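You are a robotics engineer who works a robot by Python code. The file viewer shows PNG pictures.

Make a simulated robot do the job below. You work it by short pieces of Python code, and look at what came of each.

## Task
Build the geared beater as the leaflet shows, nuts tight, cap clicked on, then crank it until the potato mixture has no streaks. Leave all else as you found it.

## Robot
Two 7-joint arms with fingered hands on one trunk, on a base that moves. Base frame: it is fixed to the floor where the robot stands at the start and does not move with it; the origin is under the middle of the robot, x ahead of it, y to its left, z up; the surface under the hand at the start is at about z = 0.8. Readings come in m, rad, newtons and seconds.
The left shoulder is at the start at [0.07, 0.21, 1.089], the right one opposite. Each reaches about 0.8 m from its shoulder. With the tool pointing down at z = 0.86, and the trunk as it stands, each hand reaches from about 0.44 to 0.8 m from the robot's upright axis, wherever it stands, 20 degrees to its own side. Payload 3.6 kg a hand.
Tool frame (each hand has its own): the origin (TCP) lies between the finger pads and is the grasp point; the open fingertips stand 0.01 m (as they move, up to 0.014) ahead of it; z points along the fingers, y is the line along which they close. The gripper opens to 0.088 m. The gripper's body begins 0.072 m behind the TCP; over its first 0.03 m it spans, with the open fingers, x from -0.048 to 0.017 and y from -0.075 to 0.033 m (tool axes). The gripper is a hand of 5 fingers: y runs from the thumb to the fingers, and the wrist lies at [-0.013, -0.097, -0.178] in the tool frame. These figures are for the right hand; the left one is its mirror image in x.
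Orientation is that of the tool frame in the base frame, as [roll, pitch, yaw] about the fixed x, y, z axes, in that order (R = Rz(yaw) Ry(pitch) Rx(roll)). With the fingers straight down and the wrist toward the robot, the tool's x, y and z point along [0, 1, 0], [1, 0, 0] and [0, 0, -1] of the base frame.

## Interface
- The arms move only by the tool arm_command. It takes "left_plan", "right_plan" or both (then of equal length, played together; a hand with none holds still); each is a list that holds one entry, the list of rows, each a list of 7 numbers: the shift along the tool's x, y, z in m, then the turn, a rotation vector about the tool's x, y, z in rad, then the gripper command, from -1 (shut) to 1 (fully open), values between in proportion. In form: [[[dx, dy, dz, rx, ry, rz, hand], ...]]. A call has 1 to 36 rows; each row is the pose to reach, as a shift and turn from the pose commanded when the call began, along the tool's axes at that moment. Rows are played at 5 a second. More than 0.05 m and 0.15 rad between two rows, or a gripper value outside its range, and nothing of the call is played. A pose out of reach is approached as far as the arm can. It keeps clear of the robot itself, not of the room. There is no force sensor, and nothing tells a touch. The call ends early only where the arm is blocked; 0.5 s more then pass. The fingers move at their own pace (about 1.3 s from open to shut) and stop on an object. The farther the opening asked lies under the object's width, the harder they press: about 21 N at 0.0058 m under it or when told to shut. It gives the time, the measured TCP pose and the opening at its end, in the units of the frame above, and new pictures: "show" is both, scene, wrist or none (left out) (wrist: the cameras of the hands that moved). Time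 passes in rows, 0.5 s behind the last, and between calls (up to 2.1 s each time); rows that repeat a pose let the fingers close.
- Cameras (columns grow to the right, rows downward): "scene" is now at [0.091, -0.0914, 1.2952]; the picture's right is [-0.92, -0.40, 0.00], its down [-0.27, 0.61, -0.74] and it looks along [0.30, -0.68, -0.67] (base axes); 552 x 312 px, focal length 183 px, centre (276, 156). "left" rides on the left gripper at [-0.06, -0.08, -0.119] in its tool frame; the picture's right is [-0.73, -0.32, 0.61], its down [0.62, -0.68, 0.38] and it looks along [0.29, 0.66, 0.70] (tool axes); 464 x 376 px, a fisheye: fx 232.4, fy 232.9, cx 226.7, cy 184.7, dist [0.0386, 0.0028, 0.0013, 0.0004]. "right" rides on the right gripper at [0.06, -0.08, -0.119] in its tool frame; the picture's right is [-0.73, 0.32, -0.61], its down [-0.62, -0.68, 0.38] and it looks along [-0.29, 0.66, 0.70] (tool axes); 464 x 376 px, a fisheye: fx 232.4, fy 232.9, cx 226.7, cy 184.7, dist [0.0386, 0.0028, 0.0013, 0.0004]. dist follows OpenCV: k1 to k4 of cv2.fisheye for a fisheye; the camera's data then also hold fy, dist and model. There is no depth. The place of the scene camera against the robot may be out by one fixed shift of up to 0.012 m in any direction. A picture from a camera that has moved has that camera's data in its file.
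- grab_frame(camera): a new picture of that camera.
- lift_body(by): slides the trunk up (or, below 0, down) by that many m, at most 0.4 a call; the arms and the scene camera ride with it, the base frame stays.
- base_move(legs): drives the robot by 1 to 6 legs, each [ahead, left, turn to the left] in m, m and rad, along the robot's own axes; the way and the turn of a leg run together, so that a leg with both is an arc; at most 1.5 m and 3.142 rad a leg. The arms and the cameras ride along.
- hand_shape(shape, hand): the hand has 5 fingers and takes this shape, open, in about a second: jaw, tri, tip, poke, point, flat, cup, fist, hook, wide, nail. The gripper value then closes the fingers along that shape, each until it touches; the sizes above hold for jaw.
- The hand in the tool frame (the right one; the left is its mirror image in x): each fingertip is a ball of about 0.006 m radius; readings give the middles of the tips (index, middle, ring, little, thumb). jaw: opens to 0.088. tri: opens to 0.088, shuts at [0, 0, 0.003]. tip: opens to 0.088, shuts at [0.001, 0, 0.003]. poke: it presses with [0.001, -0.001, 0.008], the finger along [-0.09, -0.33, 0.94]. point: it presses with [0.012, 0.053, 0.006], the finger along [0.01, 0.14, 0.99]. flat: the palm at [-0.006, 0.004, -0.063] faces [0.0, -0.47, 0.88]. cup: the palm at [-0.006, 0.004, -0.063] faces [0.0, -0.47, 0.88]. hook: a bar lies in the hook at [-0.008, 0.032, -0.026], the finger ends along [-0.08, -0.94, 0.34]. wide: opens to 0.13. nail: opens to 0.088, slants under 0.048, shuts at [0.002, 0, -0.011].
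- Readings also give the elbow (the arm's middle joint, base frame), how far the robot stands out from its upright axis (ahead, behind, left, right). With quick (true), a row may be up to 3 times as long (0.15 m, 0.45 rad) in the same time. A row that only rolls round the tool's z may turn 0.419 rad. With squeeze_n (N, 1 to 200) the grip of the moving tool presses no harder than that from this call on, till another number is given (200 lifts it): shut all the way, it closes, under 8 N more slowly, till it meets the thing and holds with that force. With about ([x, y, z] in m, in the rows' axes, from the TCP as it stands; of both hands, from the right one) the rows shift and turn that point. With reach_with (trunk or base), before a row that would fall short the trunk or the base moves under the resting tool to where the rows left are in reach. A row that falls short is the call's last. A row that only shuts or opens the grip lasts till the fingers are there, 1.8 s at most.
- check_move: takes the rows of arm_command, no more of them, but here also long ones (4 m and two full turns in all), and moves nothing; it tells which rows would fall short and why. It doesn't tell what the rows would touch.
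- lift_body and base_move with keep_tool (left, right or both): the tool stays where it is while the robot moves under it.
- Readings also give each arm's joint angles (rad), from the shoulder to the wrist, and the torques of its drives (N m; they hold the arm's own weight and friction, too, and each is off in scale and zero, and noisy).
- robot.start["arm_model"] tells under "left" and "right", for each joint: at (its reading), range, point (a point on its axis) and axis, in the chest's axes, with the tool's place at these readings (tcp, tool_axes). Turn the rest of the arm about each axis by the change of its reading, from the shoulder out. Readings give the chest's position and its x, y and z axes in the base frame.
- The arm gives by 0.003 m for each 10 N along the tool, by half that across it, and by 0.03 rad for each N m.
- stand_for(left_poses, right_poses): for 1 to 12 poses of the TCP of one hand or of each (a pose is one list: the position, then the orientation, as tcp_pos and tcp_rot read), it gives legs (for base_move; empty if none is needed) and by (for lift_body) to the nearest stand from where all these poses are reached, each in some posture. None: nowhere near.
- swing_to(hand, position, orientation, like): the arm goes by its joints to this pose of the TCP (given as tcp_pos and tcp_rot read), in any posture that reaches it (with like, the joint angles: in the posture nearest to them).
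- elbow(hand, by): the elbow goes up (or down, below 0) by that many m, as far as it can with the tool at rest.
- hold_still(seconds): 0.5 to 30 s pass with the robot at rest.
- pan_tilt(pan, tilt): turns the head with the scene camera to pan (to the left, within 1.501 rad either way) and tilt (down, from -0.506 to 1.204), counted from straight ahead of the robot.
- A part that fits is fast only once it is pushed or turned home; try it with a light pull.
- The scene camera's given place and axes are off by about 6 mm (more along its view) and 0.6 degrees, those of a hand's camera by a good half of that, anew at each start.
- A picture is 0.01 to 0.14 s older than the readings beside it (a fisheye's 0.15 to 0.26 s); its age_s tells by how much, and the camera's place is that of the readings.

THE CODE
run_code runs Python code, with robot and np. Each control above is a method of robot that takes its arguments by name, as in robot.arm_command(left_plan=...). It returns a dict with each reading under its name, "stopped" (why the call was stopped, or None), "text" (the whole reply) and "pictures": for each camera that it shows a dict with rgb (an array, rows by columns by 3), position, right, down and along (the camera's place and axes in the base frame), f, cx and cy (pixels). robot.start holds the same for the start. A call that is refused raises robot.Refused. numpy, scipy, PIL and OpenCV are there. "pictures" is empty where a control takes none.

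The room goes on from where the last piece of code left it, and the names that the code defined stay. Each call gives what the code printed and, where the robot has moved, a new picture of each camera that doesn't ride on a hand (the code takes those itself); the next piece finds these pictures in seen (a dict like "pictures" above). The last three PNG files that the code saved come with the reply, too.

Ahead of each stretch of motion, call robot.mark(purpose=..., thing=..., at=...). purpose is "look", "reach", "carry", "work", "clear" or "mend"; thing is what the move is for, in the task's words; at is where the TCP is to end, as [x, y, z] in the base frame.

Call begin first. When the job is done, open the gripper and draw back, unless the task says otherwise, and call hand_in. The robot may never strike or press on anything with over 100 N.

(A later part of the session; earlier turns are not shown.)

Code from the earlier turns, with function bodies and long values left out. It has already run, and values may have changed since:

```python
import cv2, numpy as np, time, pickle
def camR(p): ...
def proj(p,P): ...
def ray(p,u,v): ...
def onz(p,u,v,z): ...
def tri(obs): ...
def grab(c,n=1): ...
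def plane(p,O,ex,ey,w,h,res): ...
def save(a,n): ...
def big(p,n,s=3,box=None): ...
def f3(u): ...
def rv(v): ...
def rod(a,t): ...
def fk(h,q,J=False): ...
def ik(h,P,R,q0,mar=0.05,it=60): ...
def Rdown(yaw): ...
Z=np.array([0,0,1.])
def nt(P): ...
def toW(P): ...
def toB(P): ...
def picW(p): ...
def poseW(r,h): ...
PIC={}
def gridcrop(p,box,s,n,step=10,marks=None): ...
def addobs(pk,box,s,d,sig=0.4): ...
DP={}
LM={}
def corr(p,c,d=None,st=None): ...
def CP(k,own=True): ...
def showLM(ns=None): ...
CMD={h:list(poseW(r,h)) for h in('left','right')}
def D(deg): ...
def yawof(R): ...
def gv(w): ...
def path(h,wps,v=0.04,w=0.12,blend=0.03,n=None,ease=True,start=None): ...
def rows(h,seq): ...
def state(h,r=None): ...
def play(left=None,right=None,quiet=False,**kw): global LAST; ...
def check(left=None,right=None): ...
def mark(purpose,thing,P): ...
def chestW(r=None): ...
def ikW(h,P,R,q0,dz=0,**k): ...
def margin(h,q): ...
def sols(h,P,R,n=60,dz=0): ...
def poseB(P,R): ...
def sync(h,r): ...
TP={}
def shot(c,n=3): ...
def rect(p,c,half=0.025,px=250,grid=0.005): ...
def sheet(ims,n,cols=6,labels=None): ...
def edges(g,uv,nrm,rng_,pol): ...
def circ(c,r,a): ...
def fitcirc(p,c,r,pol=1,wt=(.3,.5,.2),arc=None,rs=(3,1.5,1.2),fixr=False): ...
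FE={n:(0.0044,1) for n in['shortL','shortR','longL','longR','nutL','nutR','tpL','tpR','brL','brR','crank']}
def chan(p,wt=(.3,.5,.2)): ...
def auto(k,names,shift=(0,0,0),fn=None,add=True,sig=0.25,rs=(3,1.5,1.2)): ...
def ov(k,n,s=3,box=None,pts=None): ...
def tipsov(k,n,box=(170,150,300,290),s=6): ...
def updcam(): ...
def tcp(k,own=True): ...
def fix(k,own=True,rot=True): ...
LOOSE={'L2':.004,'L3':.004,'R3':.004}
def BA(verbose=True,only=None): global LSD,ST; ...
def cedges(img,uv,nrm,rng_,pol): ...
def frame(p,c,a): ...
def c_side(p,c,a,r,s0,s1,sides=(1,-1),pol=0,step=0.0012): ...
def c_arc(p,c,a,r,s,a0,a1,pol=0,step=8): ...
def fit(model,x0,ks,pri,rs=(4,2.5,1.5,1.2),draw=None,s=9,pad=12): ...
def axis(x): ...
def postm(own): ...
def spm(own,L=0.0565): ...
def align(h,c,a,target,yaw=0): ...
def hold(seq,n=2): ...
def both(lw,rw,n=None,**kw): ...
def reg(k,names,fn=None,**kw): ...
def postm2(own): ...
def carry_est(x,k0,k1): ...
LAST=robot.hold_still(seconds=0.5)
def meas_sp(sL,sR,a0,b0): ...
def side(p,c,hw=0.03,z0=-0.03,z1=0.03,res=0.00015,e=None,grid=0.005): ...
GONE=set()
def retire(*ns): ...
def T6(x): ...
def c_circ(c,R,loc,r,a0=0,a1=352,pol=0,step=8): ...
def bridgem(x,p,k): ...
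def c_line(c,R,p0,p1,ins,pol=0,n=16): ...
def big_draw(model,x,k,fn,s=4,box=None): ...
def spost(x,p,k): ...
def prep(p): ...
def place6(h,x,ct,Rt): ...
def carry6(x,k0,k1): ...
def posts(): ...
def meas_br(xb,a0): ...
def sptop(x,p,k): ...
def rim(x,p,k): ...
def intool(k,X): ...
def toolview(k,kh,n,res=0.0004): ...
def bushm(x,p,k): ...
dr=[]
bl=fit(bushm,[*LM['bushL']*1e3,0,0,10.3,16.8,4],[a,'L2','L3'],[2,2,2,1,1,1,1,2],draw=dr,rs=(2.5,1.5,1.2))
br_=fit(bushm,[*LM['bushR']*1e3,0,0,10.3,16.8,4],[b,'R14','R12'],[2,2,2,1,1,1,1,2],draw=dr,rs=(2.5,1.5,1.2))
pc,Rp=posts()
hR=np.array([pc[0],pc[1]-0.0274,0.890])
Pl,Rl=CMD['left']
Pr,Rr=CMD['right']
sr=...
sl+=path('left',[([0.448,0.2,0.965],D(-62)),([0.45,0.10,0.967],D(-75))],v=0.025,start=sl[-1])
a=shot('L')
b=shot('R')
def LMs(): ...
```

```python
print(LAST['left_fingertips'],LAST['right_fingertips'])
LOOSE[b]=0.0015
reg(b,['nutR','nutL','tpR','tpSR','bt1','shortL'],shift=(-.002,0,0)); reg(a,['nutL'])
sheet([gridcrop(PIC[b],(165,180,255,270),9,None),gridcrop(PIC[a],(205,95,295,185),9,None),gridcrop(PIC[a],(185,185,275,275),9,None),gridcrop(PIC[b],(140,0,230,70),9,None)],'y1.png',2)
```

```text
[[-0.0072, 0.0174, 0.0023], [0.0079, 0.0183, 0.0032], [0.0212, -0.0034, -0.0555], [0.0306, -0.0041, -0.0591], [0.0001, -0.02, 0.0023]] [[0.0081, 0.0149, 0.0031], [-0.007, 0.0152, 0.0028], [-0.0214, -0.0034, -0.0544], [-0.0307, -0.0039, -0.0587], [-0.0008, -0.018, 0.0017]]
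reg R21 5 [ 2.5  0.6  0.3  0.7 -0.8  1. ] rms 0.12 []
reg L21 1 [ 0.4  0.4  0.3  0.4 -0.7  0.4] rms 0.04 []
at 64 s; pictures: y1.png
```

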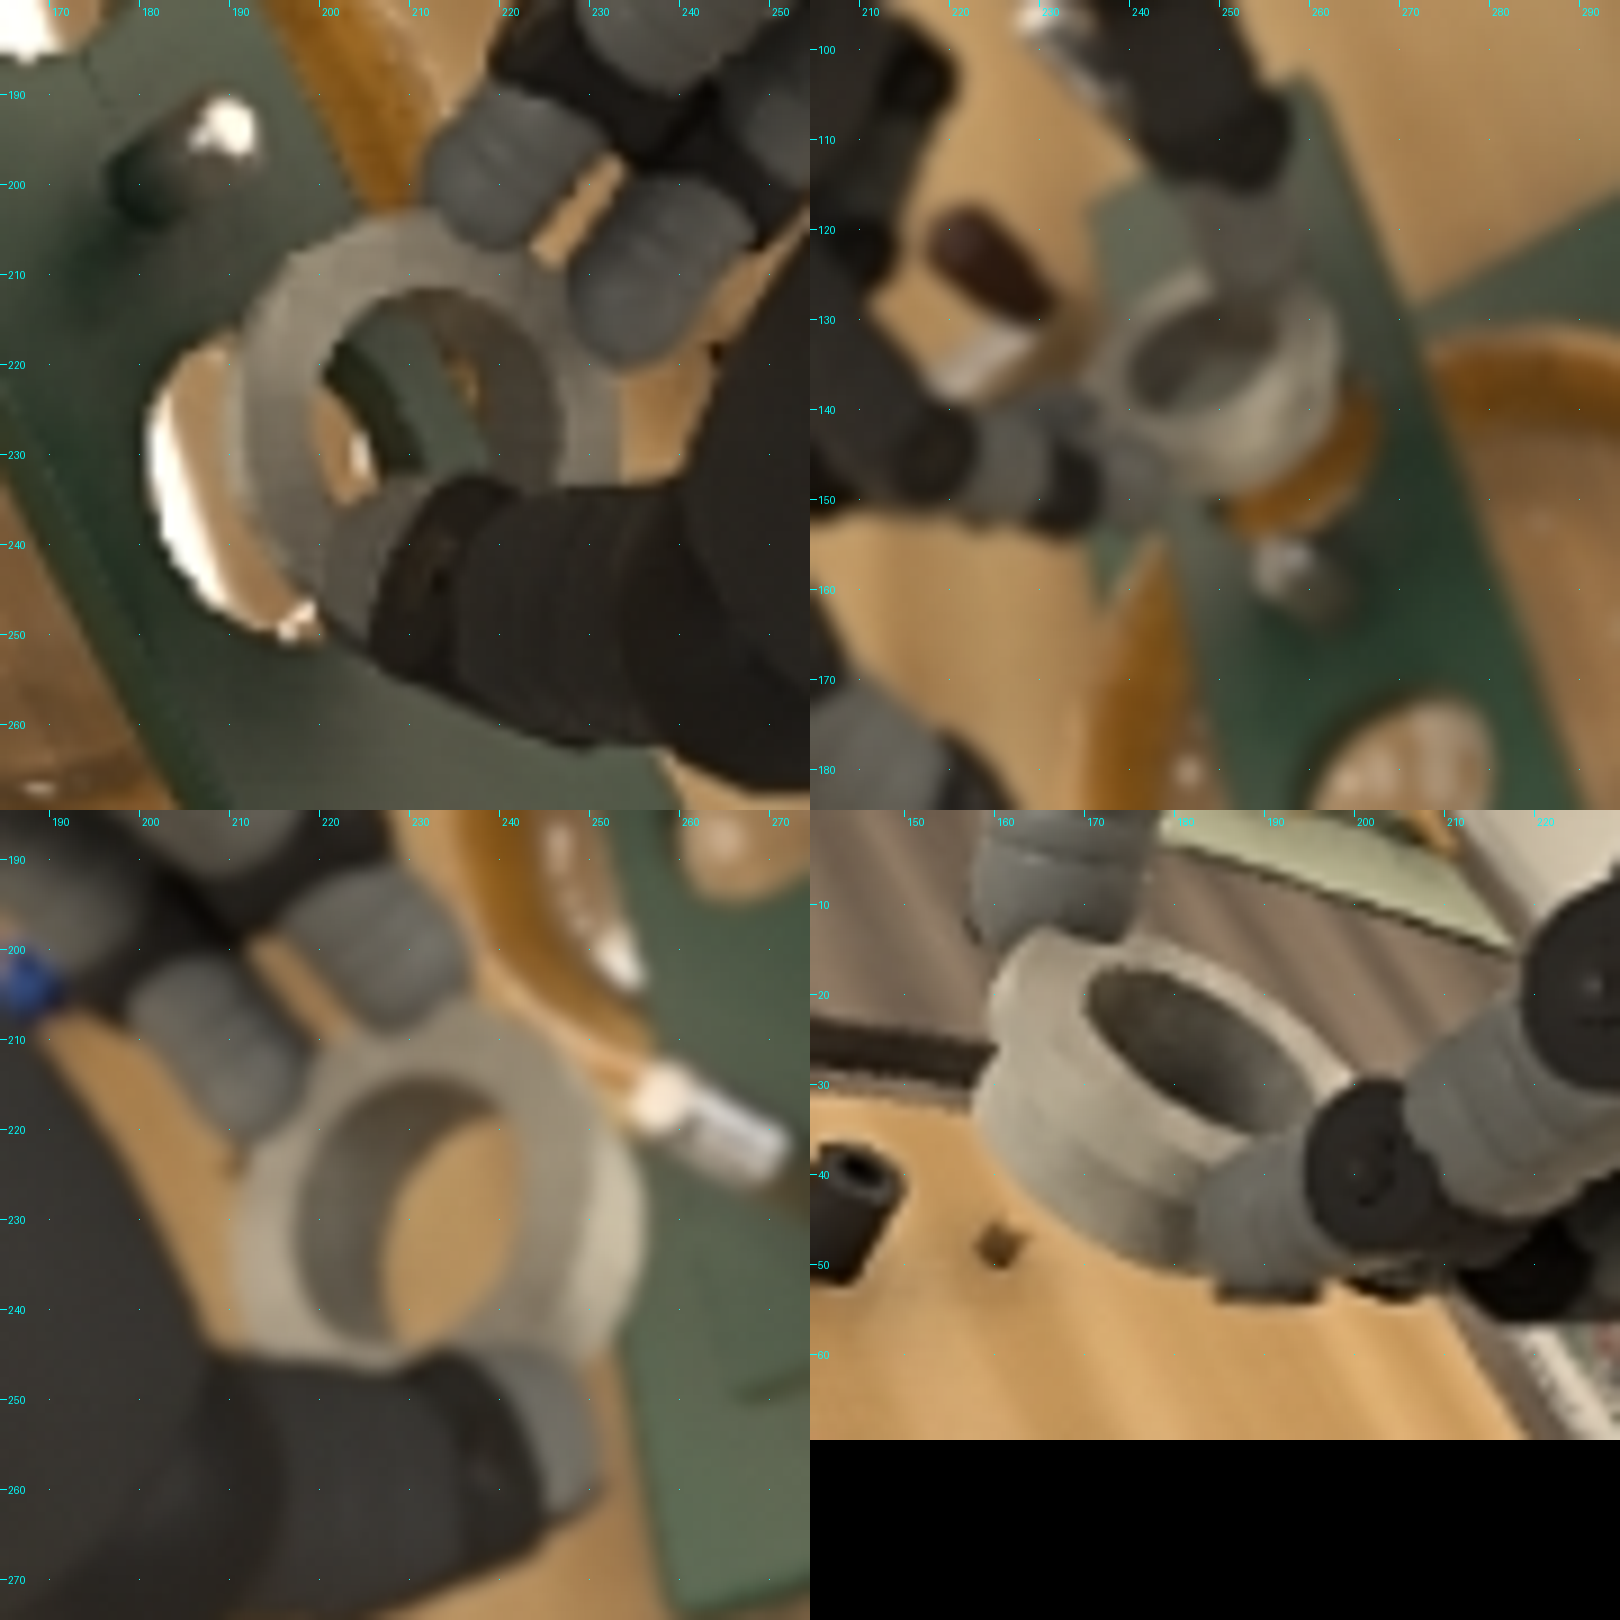

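```python
c0,e=tri([(CP(b),165+436/9-.5,180+420/9-.5),(CP(a),205+(1204-810)/9-.5,95+350/9-.5)]); print(c0,e,intool(b,c0))
def c_tc(c,ax,r,s,a0,a1,pol,step=6):
    """circle about axis ax; angles in the bench frame (0=+x, 90=+y)"""
    ax=ax/np.linalg.norm(ax); e1=np.array([1.,0,0])-ax*ax[0]; e1/=np.linalg.norm(e1); e2=np.cross(ax,e1)
    t=np.radians(np.arange(a0,a1+.1,step)); n=lambda t:np.cos(t)[:,None]*e1+np.sin(t)[:,None]*e2; C=c+s*1e-3*ax
    return [(C+r*1e-3*n(t),C+r*1e-3*n(t+.01),C+0.8e-3*r*n(t),np.full(len(t),pol))]
def bR(x,p,k):
    c=x[:3]*1e-3; ax=axis(x[3:5])
    if k[0]=='R': return c_tc(c,ax,10.6,0,-50,170,0)+c_tc(c,ax,16.45,0,70,190,0)+c_tc(c,ax,16.45,0,-55,-20,0)+c_tc(c,ax,10.6,-12,0,70,0)
    return c_tc(c,ax,10.6,0,-90,200,0)+c_tc(c,ax,16.45,0,-70,-10,0)+c_tc(c,ax,13.2,-12,70,170,0)
for t0 in([-250,-150],[-350,-100],[-150,-250]):
    dr=[]; xr=fit(bR,[*c0*1e3,*t0],[a,b],[3,3,3,300,300],draw=dr,rs=(3,2,1.5,1.2)); sheet(dr,'z%d.png'%-t0[0])
```

```text
[ 0.4414 -0.0286  0.9133] [array([ 0.4, -0.1]), array([0.2, 0. ])] [ 2.4 -4.5  2.1]
  x [ 442.11  -29.16  912.43 -205.11  -77.72] sd [ 0.12  0.08  0.14 10.71 11.43] med 0.12 n 137/142
  x [ 442.11  -29.16  912.43 -205.29  -77.69] sd [ 0.12  0.08  0.14 10.71 11.43] med 0.12 n 137/142
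  x [ 442.11  -29.16  912.43 -204.96  -77.86] sd [ 0.12  0.08  0.14 10.7  11.42] med 0.12 n 137/142
at 64 s; pictures: z250.png, z350.png, z150.png
```

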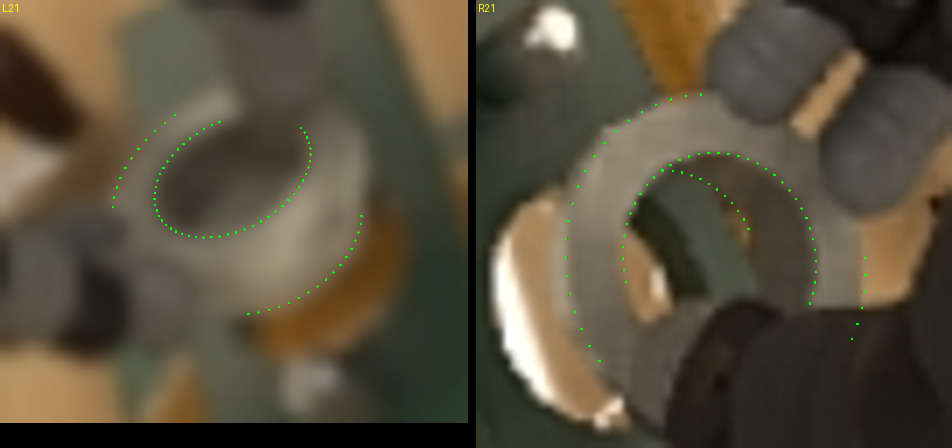

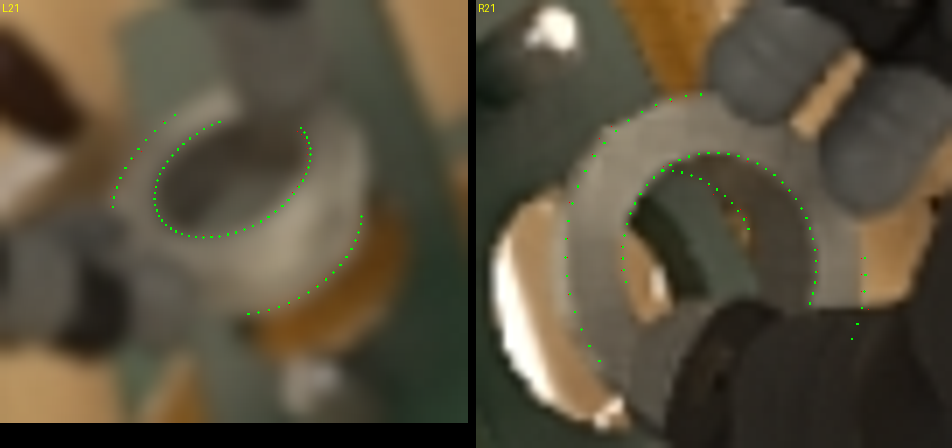

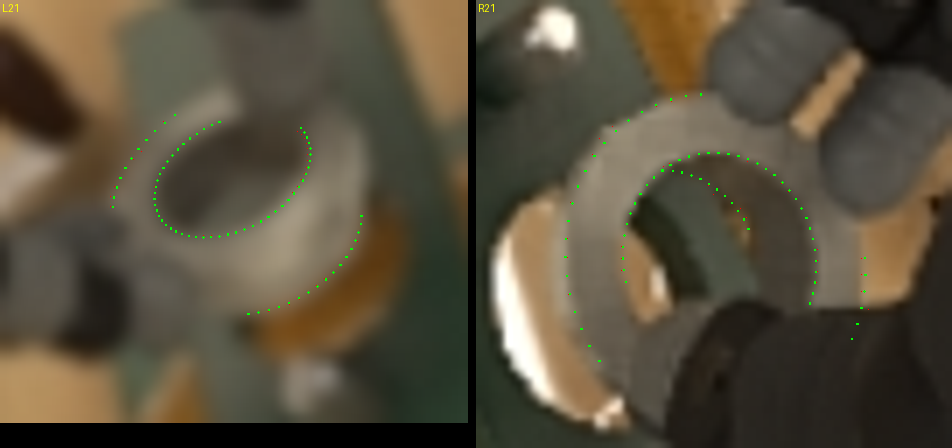

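```python
def holes(x,p,k):
    c=x[:3]*1e-3; e=np.array([-x[3]*1e-3,1,0])*.0274
    if k[0]=='R': return c_tc(c+e,Z,13.5,0,110,230,-1)+c_tc(c+e,Z,13.5,0,-60,60,1)+c_tc(c-e,Z,13.5,0,100,230,-1)
    return c_tc(c+e,Z,13.5,0,50,150,-1)+c_tc(c+e,Z,13.5,-8,220,330,-1)+c_tc(c-e,Z,13.5,0,70,170,-1)
dr=[]; xh=fit(holes,[*pc[:2]*1e3,890,-2],[a,b],[2,2,1,3],draw=dr,rs=(3,2,1.5,1.2)); sheet(dr,'h4.png')
hR=xh[:3]*1e-3-np.array([-xh[3]*1e-3,1,0])*.0274; print(hR,pc)
fix(b); ax=axis(xr[3:5]); ax/=np.linalg.norm(ax); bot=xr[:3]*1e-3-ax*0.012
t1=align('right',bot,ax,hR+[0,0,0.004]); t2=align('right',bot,ax,hR+[0,0,-0.003]); print(bot,t1[0],t2[0])
c=check(right=[(*t1,0),(*t2,0)]); print(ikW('right',*t2,LAST['right_joint angles'],mar=0.0))
```

```text
x [443.03  -0.85 890.16  -4.9 ] sd [0.15 0.12 0.22 2.17] med 0.28 n 101/110
[ 0.4429 -0.0283  0.8902] [ 0.4439 -0.0011  0.9326]
fix R21 [ 2.5 -0.  -0.6] [ 1.9 -4.   0.5]
[ 0.4445 -0.0282  0.9007] [ 0.4477 -0.0274  0.9082] [ 0.4477 -0.0274  0.9012]
every row is in reach
right fingertips at the last pose, as now bent (base frame): [[0.298, -0.524, 0.894], [0.301, -0.539, 0.894], [0.297, -0.555, 0.954], [0.299, -0.565, 0.958], [0.269, -0.537, 0.902]]
(array([ 1.1493,  0.5904, -1.5524,  1.9302,  0.8414, -1.1846,  0.9256]), True)
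at 64 s; pictures: scene, h4.png
```

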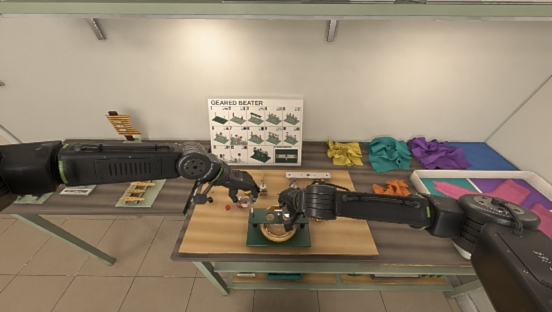

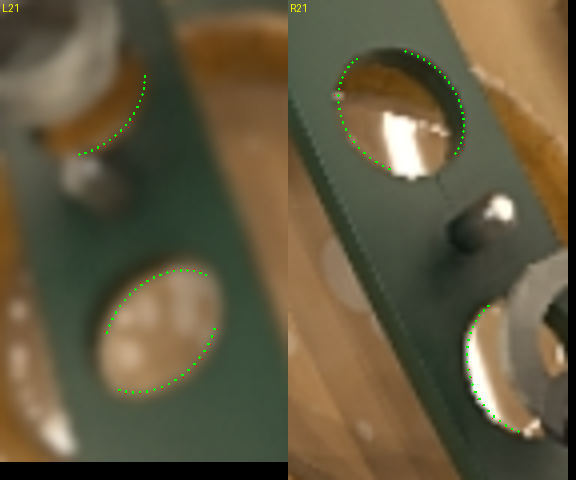

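```python
hR=np.array([0.4432,-0.0283,0.8902])
t1=align('right',bot,ax,hR+[0,0,0.0025])
play(right=hold(path('right',[t1],n=4),2))
b0=b; a=shot('L');b=shot('R');print(a,b,LAST['right_fingertips']); LOOSE[b]=0.0015; DP[a]=DP['L21'].copy(); DP[b]=DP[b0]*.5
reg(b,['nutR','nutL','tpR','tpSR','bt1','shortL']); reg(a,['nutL'])
dr=[]; xr=fit(bR,carry_est(xr,b0,b),[a,b],[3,3,3,300,300],draw=dr,rs=(3,2,1.5,1.2))
xh=fit(holes,xh,[a,b],[2,2,1,3],draw=dr,rs=(2,1.5,1.2)); sheet(dr,'h5.png')
```

```text
r: at [446.9 -28.2 906. ] yaw 29.7 meas-cmd [-1.1 -0.8 -0.7] rot [-3.  1. -8.] w 19.5 q [1.141, 0.592, -1.527, 1.95, 0.845, -1.218, 0.93]
L22 R22 [[0.0081, 0.0149, 0.0031], [-0.0075, 0.014, 0.0033], [-0.0214, -0.0034, -0.0544], [-0.0307, -0.0039, -0.0587], [-0.0008, -0.018, 0.0017]]
reg R22 3 [ 0.5  0.2 -0.8 -0.7  0.3  1. ] rms 0.02 []
reg L22 1 [ 0.4  0.5  0.3  0.5 -0.7  0.5] rms 0.04 []
  x [441.29 -28.39 904.45  -9.02 -11.97] sd [ 0.12  0.09  0.19  9.84 10.36] med 0.18 n 126/132
  x [443.08  -0.32 891.15  -7.09] sd [0.13 0.12 0.23 2.31] med 0.29 n 77/101
at 65 s; pictures: scene, h5.png
```

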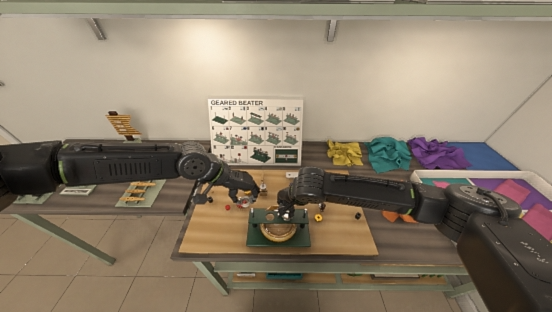

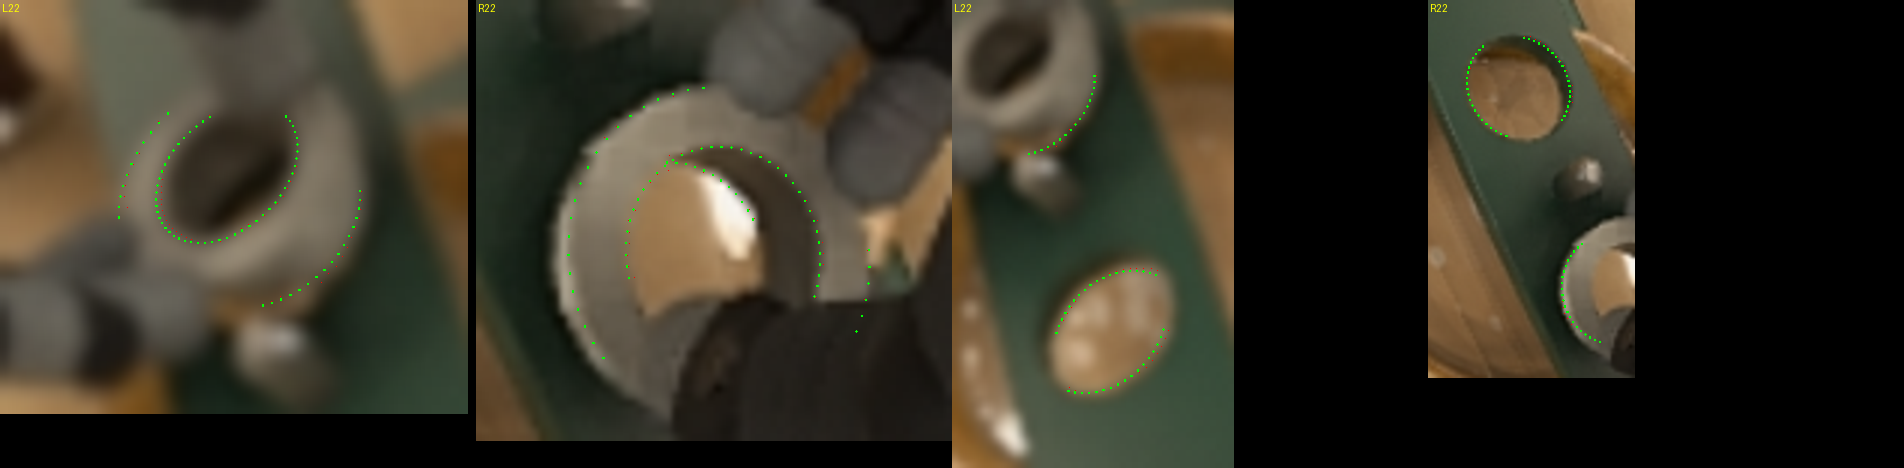

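```python
fix(b); P,R=CMD['right']; d=np.array([0.0017,0,0])
mark('work','bushing (right)',P+d-[0,0,.006])
play(right=[(P+d+[0,0,-z*1e-3],R,0) for z in(0.3,1.5,3.8,6,6,6)])
b0=b; a=shot('L');b=shot('R');print(a,b,LAST['right_fingertips']); LOOSE[b]=0.0015; DP[a]=DP['L21'].copy(); DP[b]=DP[b0]*.5
reg(b,['nutR','nutL','tpR','tpSR','bt1','shortL']); reg(a,['nutL'])
dr=[]; xr=fit(bR,carry_est(xr,b0,b),[a,b],[3,3,3,300,300],draw=dr,rs=(3,2,1.5,1.2)); sheet(dr,'h6.png')
```

```text
fix R22 [-1.5 -0.2 -0.2] [-1.9  3.9 -8.8]
r: at [448.7 -25.8 901.4] yaw 29.8 meas-cmd [0.4 1.8 0.9] rot [2. 0. 2.] w 19.7 q [1.134, 0.588, -1.529, 1.932, 0.84, -1.208, 0.922]
L23 R23 [[0.0081, 0.0149, 0.0031], [-0.0083, 0.0143, 0.0021], [-0.0214, -0.0034, -0.0544], [-0.0307, -0.0039, -0.0587], [0.0009, -0.017, 0.0015]]
reg R23 3 [ 1.2  0.1  0.1 -1.2 -0.7  0.2] rms 0.06 []
reg L23 1 [ 0.4  0.3  0.3  0.3 -0.7  0.3] rms 0.04 []
  x [ 442.27  -27.18  900.57 -107.37  170.49] sd [ 0.11  0.09  0.2  12.67 12.67] med 0.15 n 120/129
at 66 s; pictures: scene, h6.png
```

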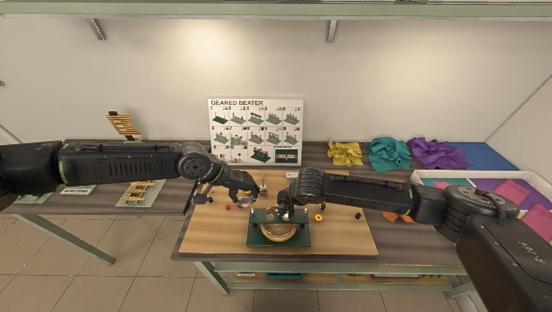

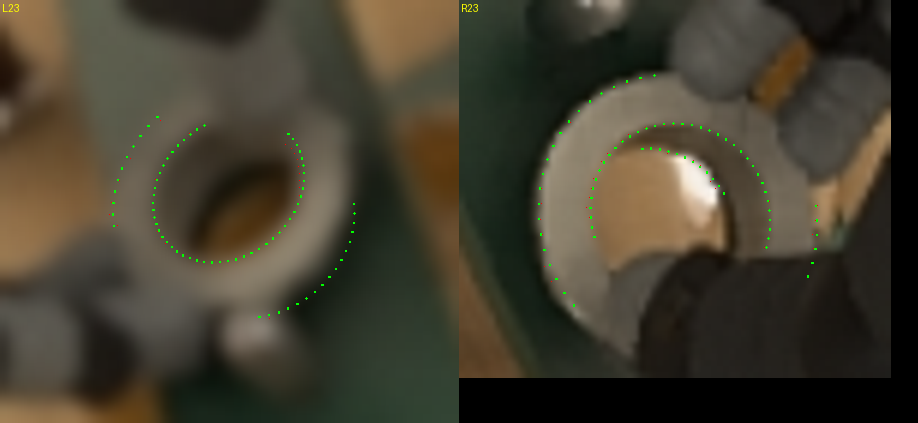

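```python
fix(b); P,R=CMD['right']
play(right=[(P+np.array(d)*1e-3,R,0) for d in([-0.5,0.8,0],[-0.9,1.4,-0.6],[-0.6,0.9,-1.5],[-0.6,0.9,-1.5],[-0.6,0.9,-1.5])])
b0=b; a=shot('L');b=shot('R');print(a,b,LAST['right_fingertips']); LOOSE[b]=0.0015; DP[a]=DP['L21'].copy(); DP[b]=DP[b0]*.5
reg(b,['nutR','nutL','tpR','tpSR','bt1','shortL']); reg(a,['nutL'])
dr=[]; x_=carry_est(xr,b0,b); x_[3:5]*=.5; xr=fit(bR,x_,[a,b],[3,3,3,300,300],draw=dr,rs=(3,2,1.5,1.2)); sheet(dr,'h7.png')
```

```text
fix R23 [-0.1  0.5  1.3] [-1.2 -0.7  0.5]
r: at [448.5 -26.8 900.5] yaw 29.8 meas-cmd [ 1.  -0.6  0.3] rot [ 3. -2. -0.] w 19.8 q [1.131, 0.586, -1.529, 1.93, 0.836, -1.204, 0.922]
L24 R24 [[0.0079, 0.0158, 0.0024], [-0.0071, 0.0142, 0.0032], [-0.0214, -0.0034, -0.0544], [-0.0307, -0.0039, -0.0587], [0.0009, -0.017, 0.0015]]
reg R24 3 [-0.8  0.3 -0.7 -1.8  1.6  0.7] rms 0.07 []
reg L24 1 [ 0.4  0.4  0.3  0.4 -0.7  0.4] rms 0.04 []
  x [ 442.11  -26.74  899.63 -155.83  254.05] sd [ 0.12  0.09  0.22 13.91 15.61] med 0.17 n 115/126
at 68 s; pictures: scene, h7.png
```

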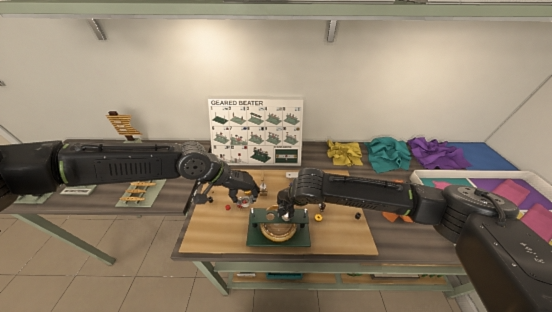

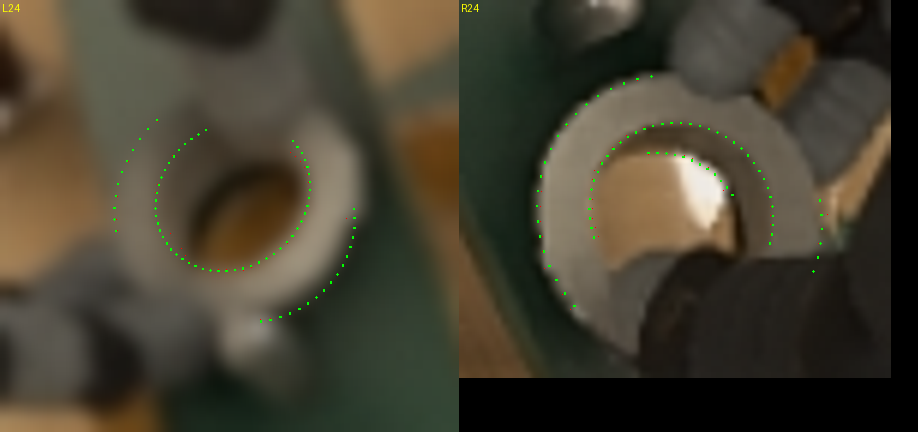

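```python
fix(b); P,R=CMD['right']
mark('mend','bushing (right)',[hR[0],hR[1],0.915])
s_=[(P+[0,0,0.001],R,0.0),(P+[0,0,0.001],R,0.040)]
s_+=path('right',[([hR[0],hR[1],0.918],D(30),0.040)],n=3,start=s_[-1])
play(right=hold(s_,2))
b0=b; a=shot('L');b=shot('R');print(a,b,LAST['right_fingertips']); LOOSE[b]=0.0015; DP[a]=DP['L21'].copy()
reg(b,['nutR','nutL','tpR','tpSR','bt1','shortL']); reg(a,['nutL'])
sheet([gridcrop(PIC[b],(155,180,255,280),8,None),gridcrop(PIC[a],(205,95,305,195),8,None)],'h8.png',2)
```

```text
fix R24 [ 0.4 -0.6  0.3] [ 0.8  0.3 -0.3]
r: at [443.4 -27.9 916.1] yaw 30.0 meas-cmd [ 0.2  0.4 -1.9] rot [ 1. -4.  1.] w 41.6 q [1.075, 0.674, -1.527, 2.107, 0.548, -1.166, 1.042]
L25 R25 [[0.0075, 0.027, 0.0029], [-0.0066, 0.0261, 0.0026], [-0.0209, -0.0057, -0.0466], [-0.031, -0.0066, -0.0524], [0.0005, -0.0273, 0.0024]]
reg R25 5 [ 0.5 -0.3 -1.1 -2.1  3.4  4. ] rms 0.08 []
reg L25 1 [ 0.4  0.4  0.3  0.3 -0.7  0.4] rms 0.04 []
at 70 s; pictures: scene, h8.png
```

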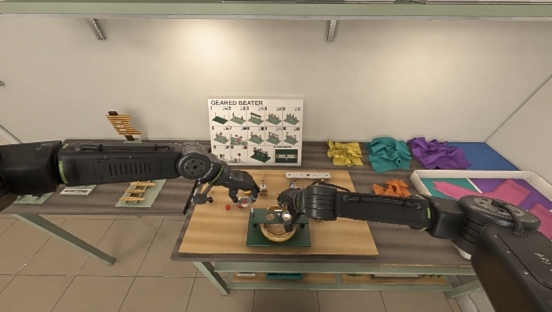

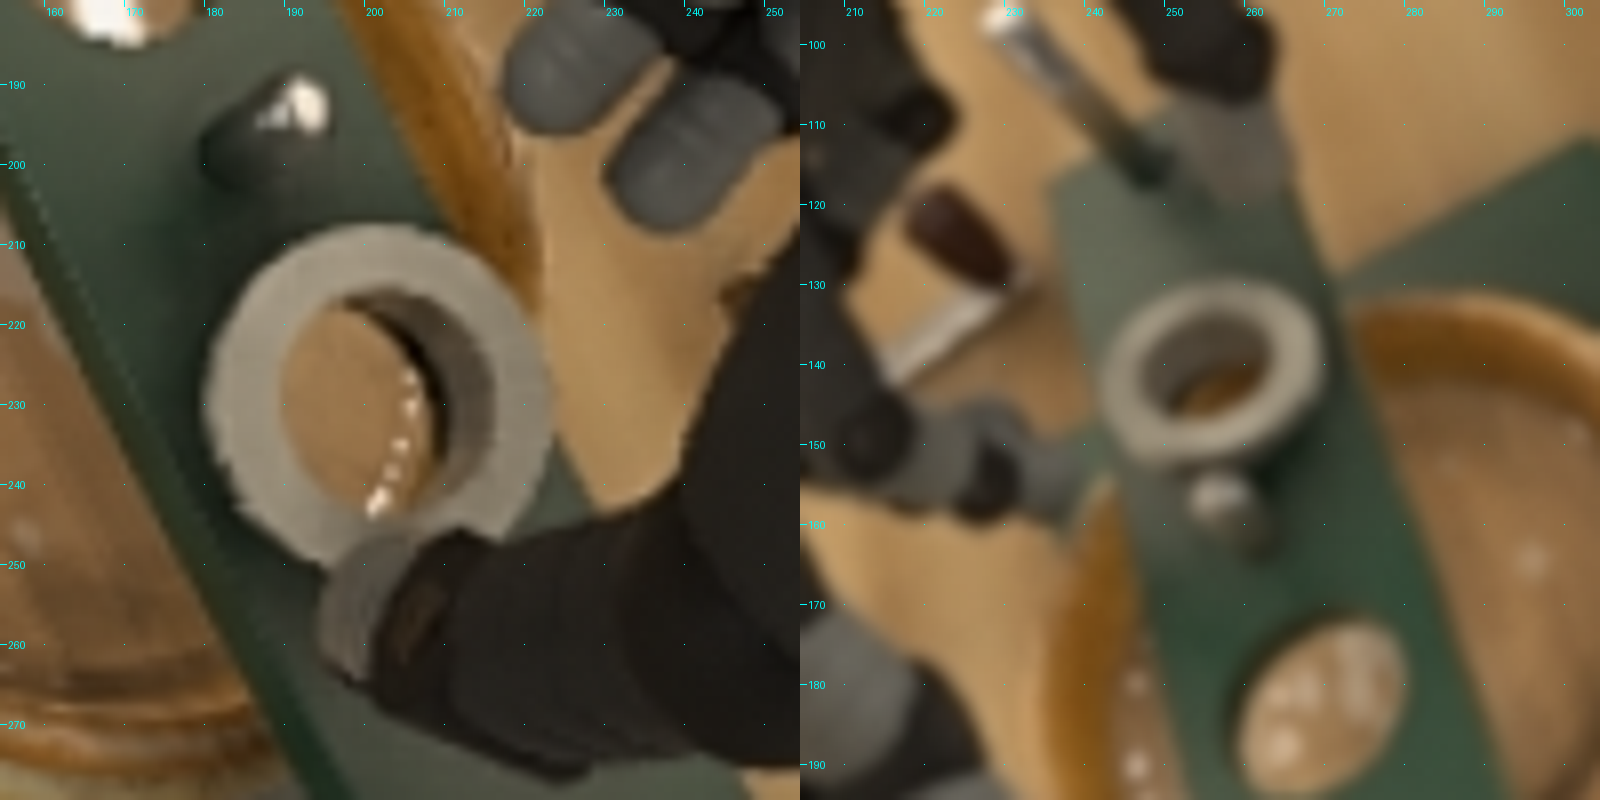

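```python
def bR2(x,p,k):
    c=x[:3]*1e-3; ax=axis(x[3:5])
    if k[0]=='R': return c_tc(c,ax,10.6,0,-110,200,0)+c_tc(c,ax,16.45,0,-40,200,0)
    return c_tc(c,ax,10.6,0,0,354,0)+c_tc(c,ax,16.45,0,-150,20,0)+c_tc(c,ax,16.45,0,110,170,0)
c0,e=tri([(CP(b),155+387/8-.5,180+405/8-.5),(CP(a),205+(1208-800)/8-.5,95+370/8-.5)]); print(c0,e)
dr=[]; xr=fit(bR2,[*c0*1e3,-100,150],[a,b],[3,3,3,300,300],draw=dr,rs=(3,2,1.5,1.2))
def holeL(x,p,k):
    c=x[:3]*1e-3
    if k[0]=='R': return c_tc(c,Z,x[3],0,110,230,-1)+c_tc(c,Z,x[3],0,-60,60,1)+c_tc(c,Z,x[3],-8,-50,50,-1)
    return c_tc(c,Z,x[3],0,50,150,-1)+c_tc(c,Z,x[3],-8,220,330,-1)
xh=fit(holeL,[443.3,26.3,890.2,13.5],[a,b],[2,2,1,.5],draw=dr,rs=(2,1.5,1.2))
dr.append(side(CP(a),xr[:3]*1e-3,0.025,-0.02,0.02,0.0001)); dr.append(side(CP(b),xr[:3]*1e-3,0.025,-0.025,0.025,0.0001))
sheet(dr,'h9.png',3)
```

```text
[ 0.442  -0.0302  0.8955] [array([ 0.4, -0.1]), array([0.2, 0. ])]
  x [ 441.4   -29.87  896.84 -294.93   11.91] sd [ 0.1   0.07  0.13 13.91 12.25] med 0.19 n 187/187
  x [443.61  25.17 888.71  13.9 ] sd [0.16 0.11 0.2  0.07] med 0.14 n 81/86
at 70 s; pictures: h9.png
```

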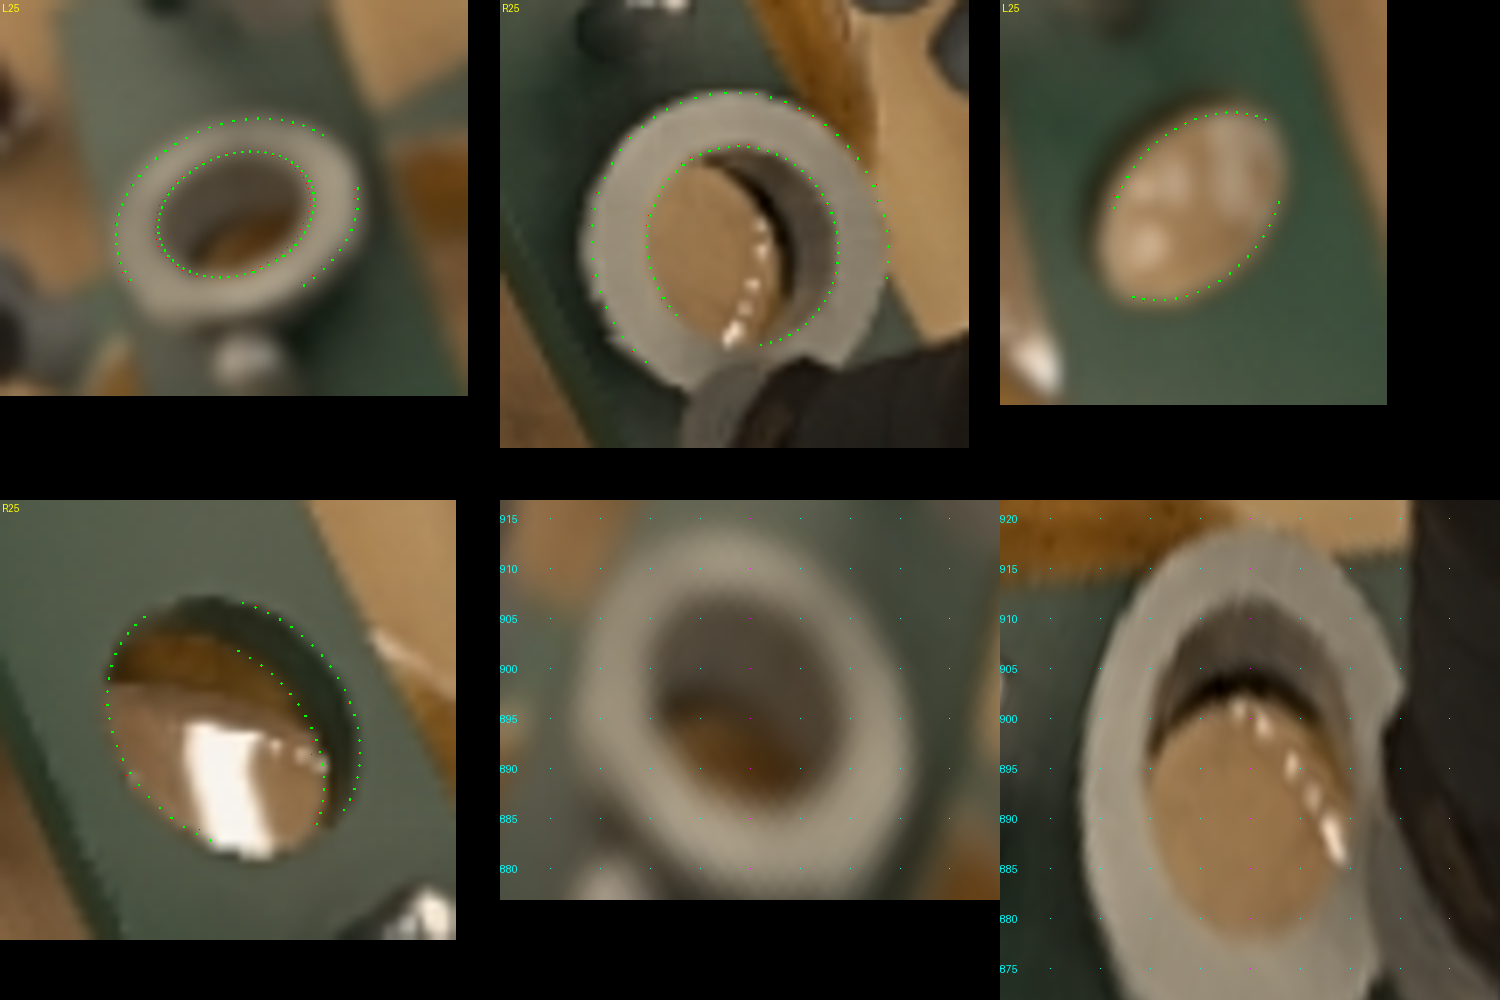

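```python
fix(b); hR=np.array([0.4435,-0.0296,0.889]); R=D(30)
mark('work','bushing (right)',[hR[0],hR[1],0.899])
s_=[(np.array([hR[0]+dx*1e-3,hR[1],z*1e-3]),R,0.013) for dx,z in((1,915),(1,914),(1,913),(0.7,910),(0.4,907),(0.2,904),(0,901.5),(0,899.5),(0,899.5),(0,899.5))]
play(right=s_)
b0=b; a=shot('L');b=shot('R');print(a,b,LAST['right_fingertips'],LAST['right_joint torques']); LOOSE[b]=0.0015; DP[a]=DP['L21'].copy()
reg(b,['nutR','nutL','tpR','tpSR','bt1','shortL']); reg(a,['nutL'])
sheet([gridcrop(PIC[b],(155,180,255,280),8,None),gridcrop(PIC[a],(205,95,305,195),8,None)],'h8b.png',2)
```

```text
fix R25 [ 0.5 -1.8 -3.2] [ 1.1 -3.5  4.5]
r: at [444.2 -28.  900.7] yaw 30.0 meas-cmd [0.7 1.6 1.2] rot [ 1. -4.  1.] w 11.7 q [1.065, 0.667, -1.56, 2.079, 0.515, -1.133, 1.059]
L26 R26 [[0.0076, 0.0127, 0.0042], [-0.0068, 0.0135, 0.0029], [-0.0209, -0.0057, -0.0466], [-0.031, -0.0066, -0.0524], [0.0, -0.0123, 0.0015]] [8.95, 0.61, 4.87, 1.97, -0.01, 0.17, 0.03]
reg R26 3 [ 1.2  1.  -0.3  0.2 -0.2  1.7] rms 0.03 []
reg L26 1 [ 0.4  0.6  0.2  0.6 -0.6  0.6] rms 0.05 []
at 72 s; pictures: scene, h8b.png
```

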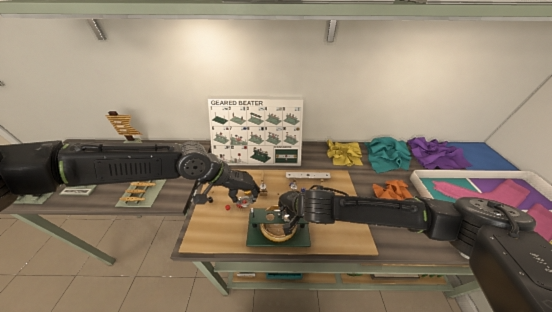

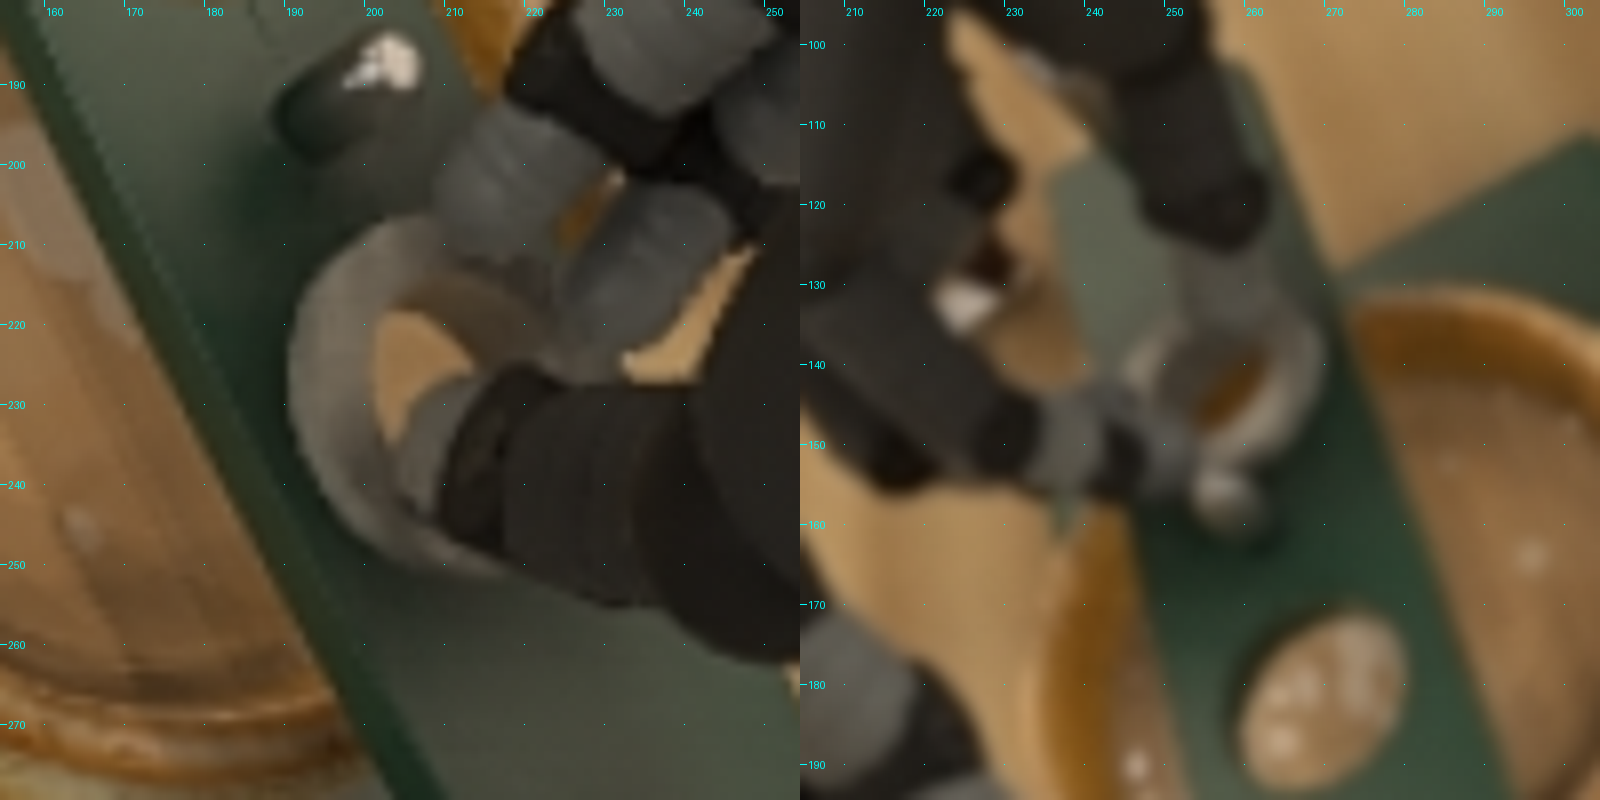

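```python
fix(b);fix(a); P,R=CMD['right']
mark('work','bushing (right)',P-[0,0,0.004])
r_=play(right=[(P-[0,0,z*1e-3],R,0.013) for z in(2,4,4)]); print(r_['right_joint torques'],r_['right_fingertips'])
hL=np.array([0.4436,0.0260,0.8895]); mark('carry','bushing (left)',hL+[0,0,0.024])
sr=path('right',[([P[0],P[1],0.962],D(35),0.02),([0.45,-0.10,0.967],D(75),0.04)],v=0.022,blend=0.02)
Pl,Rl=CMD['left']
sl=[(Pl,Rl,0)]*3+path('left',[([hL[0],hL[1]+0.004,0.962],D(-32)),(hL+[0,0,0.024],D(-30))],v=0.02,blend=0.02)
play(hold(sl,3),sr)
a=shot('L');b=shot('R');print(a,b,LAST['left_fingertips'])
ov(a,'x3.png',pts=LMs());ov(b,'x4.png',pts=LMs())
```

```text
fix R26 [0.7 1.8 1.9] [ 3.  -4.1  3.2]
fix L26 [-0.4 -1.5  1.7] [ 0.7  5.2 -2.4]
r: at [444.2 -27.1 902.3] yaw 30.0 meas-cmd [0.1 0.7 4.9] rot [-2.  6. -3.] w 12.9 q [1.065, 0.661, -1.559, 2.072, 0.524, -1.129, 1.054]
[4.43, 1.25, 0.06, 0.82, 1.05, -0.41, 0.0] [[0.0079, 0.012, 0.0037], [-0.007, 0.0118, 0.0033], [-0.0209, -0.0057, -0.0466], [-0.031, -0.0066, -0.0524], [-0.0014, -0.0113, 0.002]]
l: at [443.5  26.1 911.4] yaw -30.2 meas-cmd [-0.1  0.1 -2.1] rot [ 3. -6. -3.] w 26.2 q [1.386, 0.583, -1.887, 2.07, 0.565, -1.025, 1.3]
r: at [449.3 -99.  965.7] yaw 74.8 meas-cmd [-0.7  1.  -1.3] rot [ 0.  6. -4.] w 38.8 q [1.302, 0.941, -1.553, 1.99, 1.538, -0.831, -0.319]
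L27 R27 [[-0.0069, 0.0172, 0.0032], [0.0066, 0.0175, 0.004], [0.0208, -0.0037, -0.0544], [0.0306, -0.0041, -0.0591], [0.0007, -0.0211, 0.0012]]
at 77 s; pictures: scene, x3.png, x4.png
```

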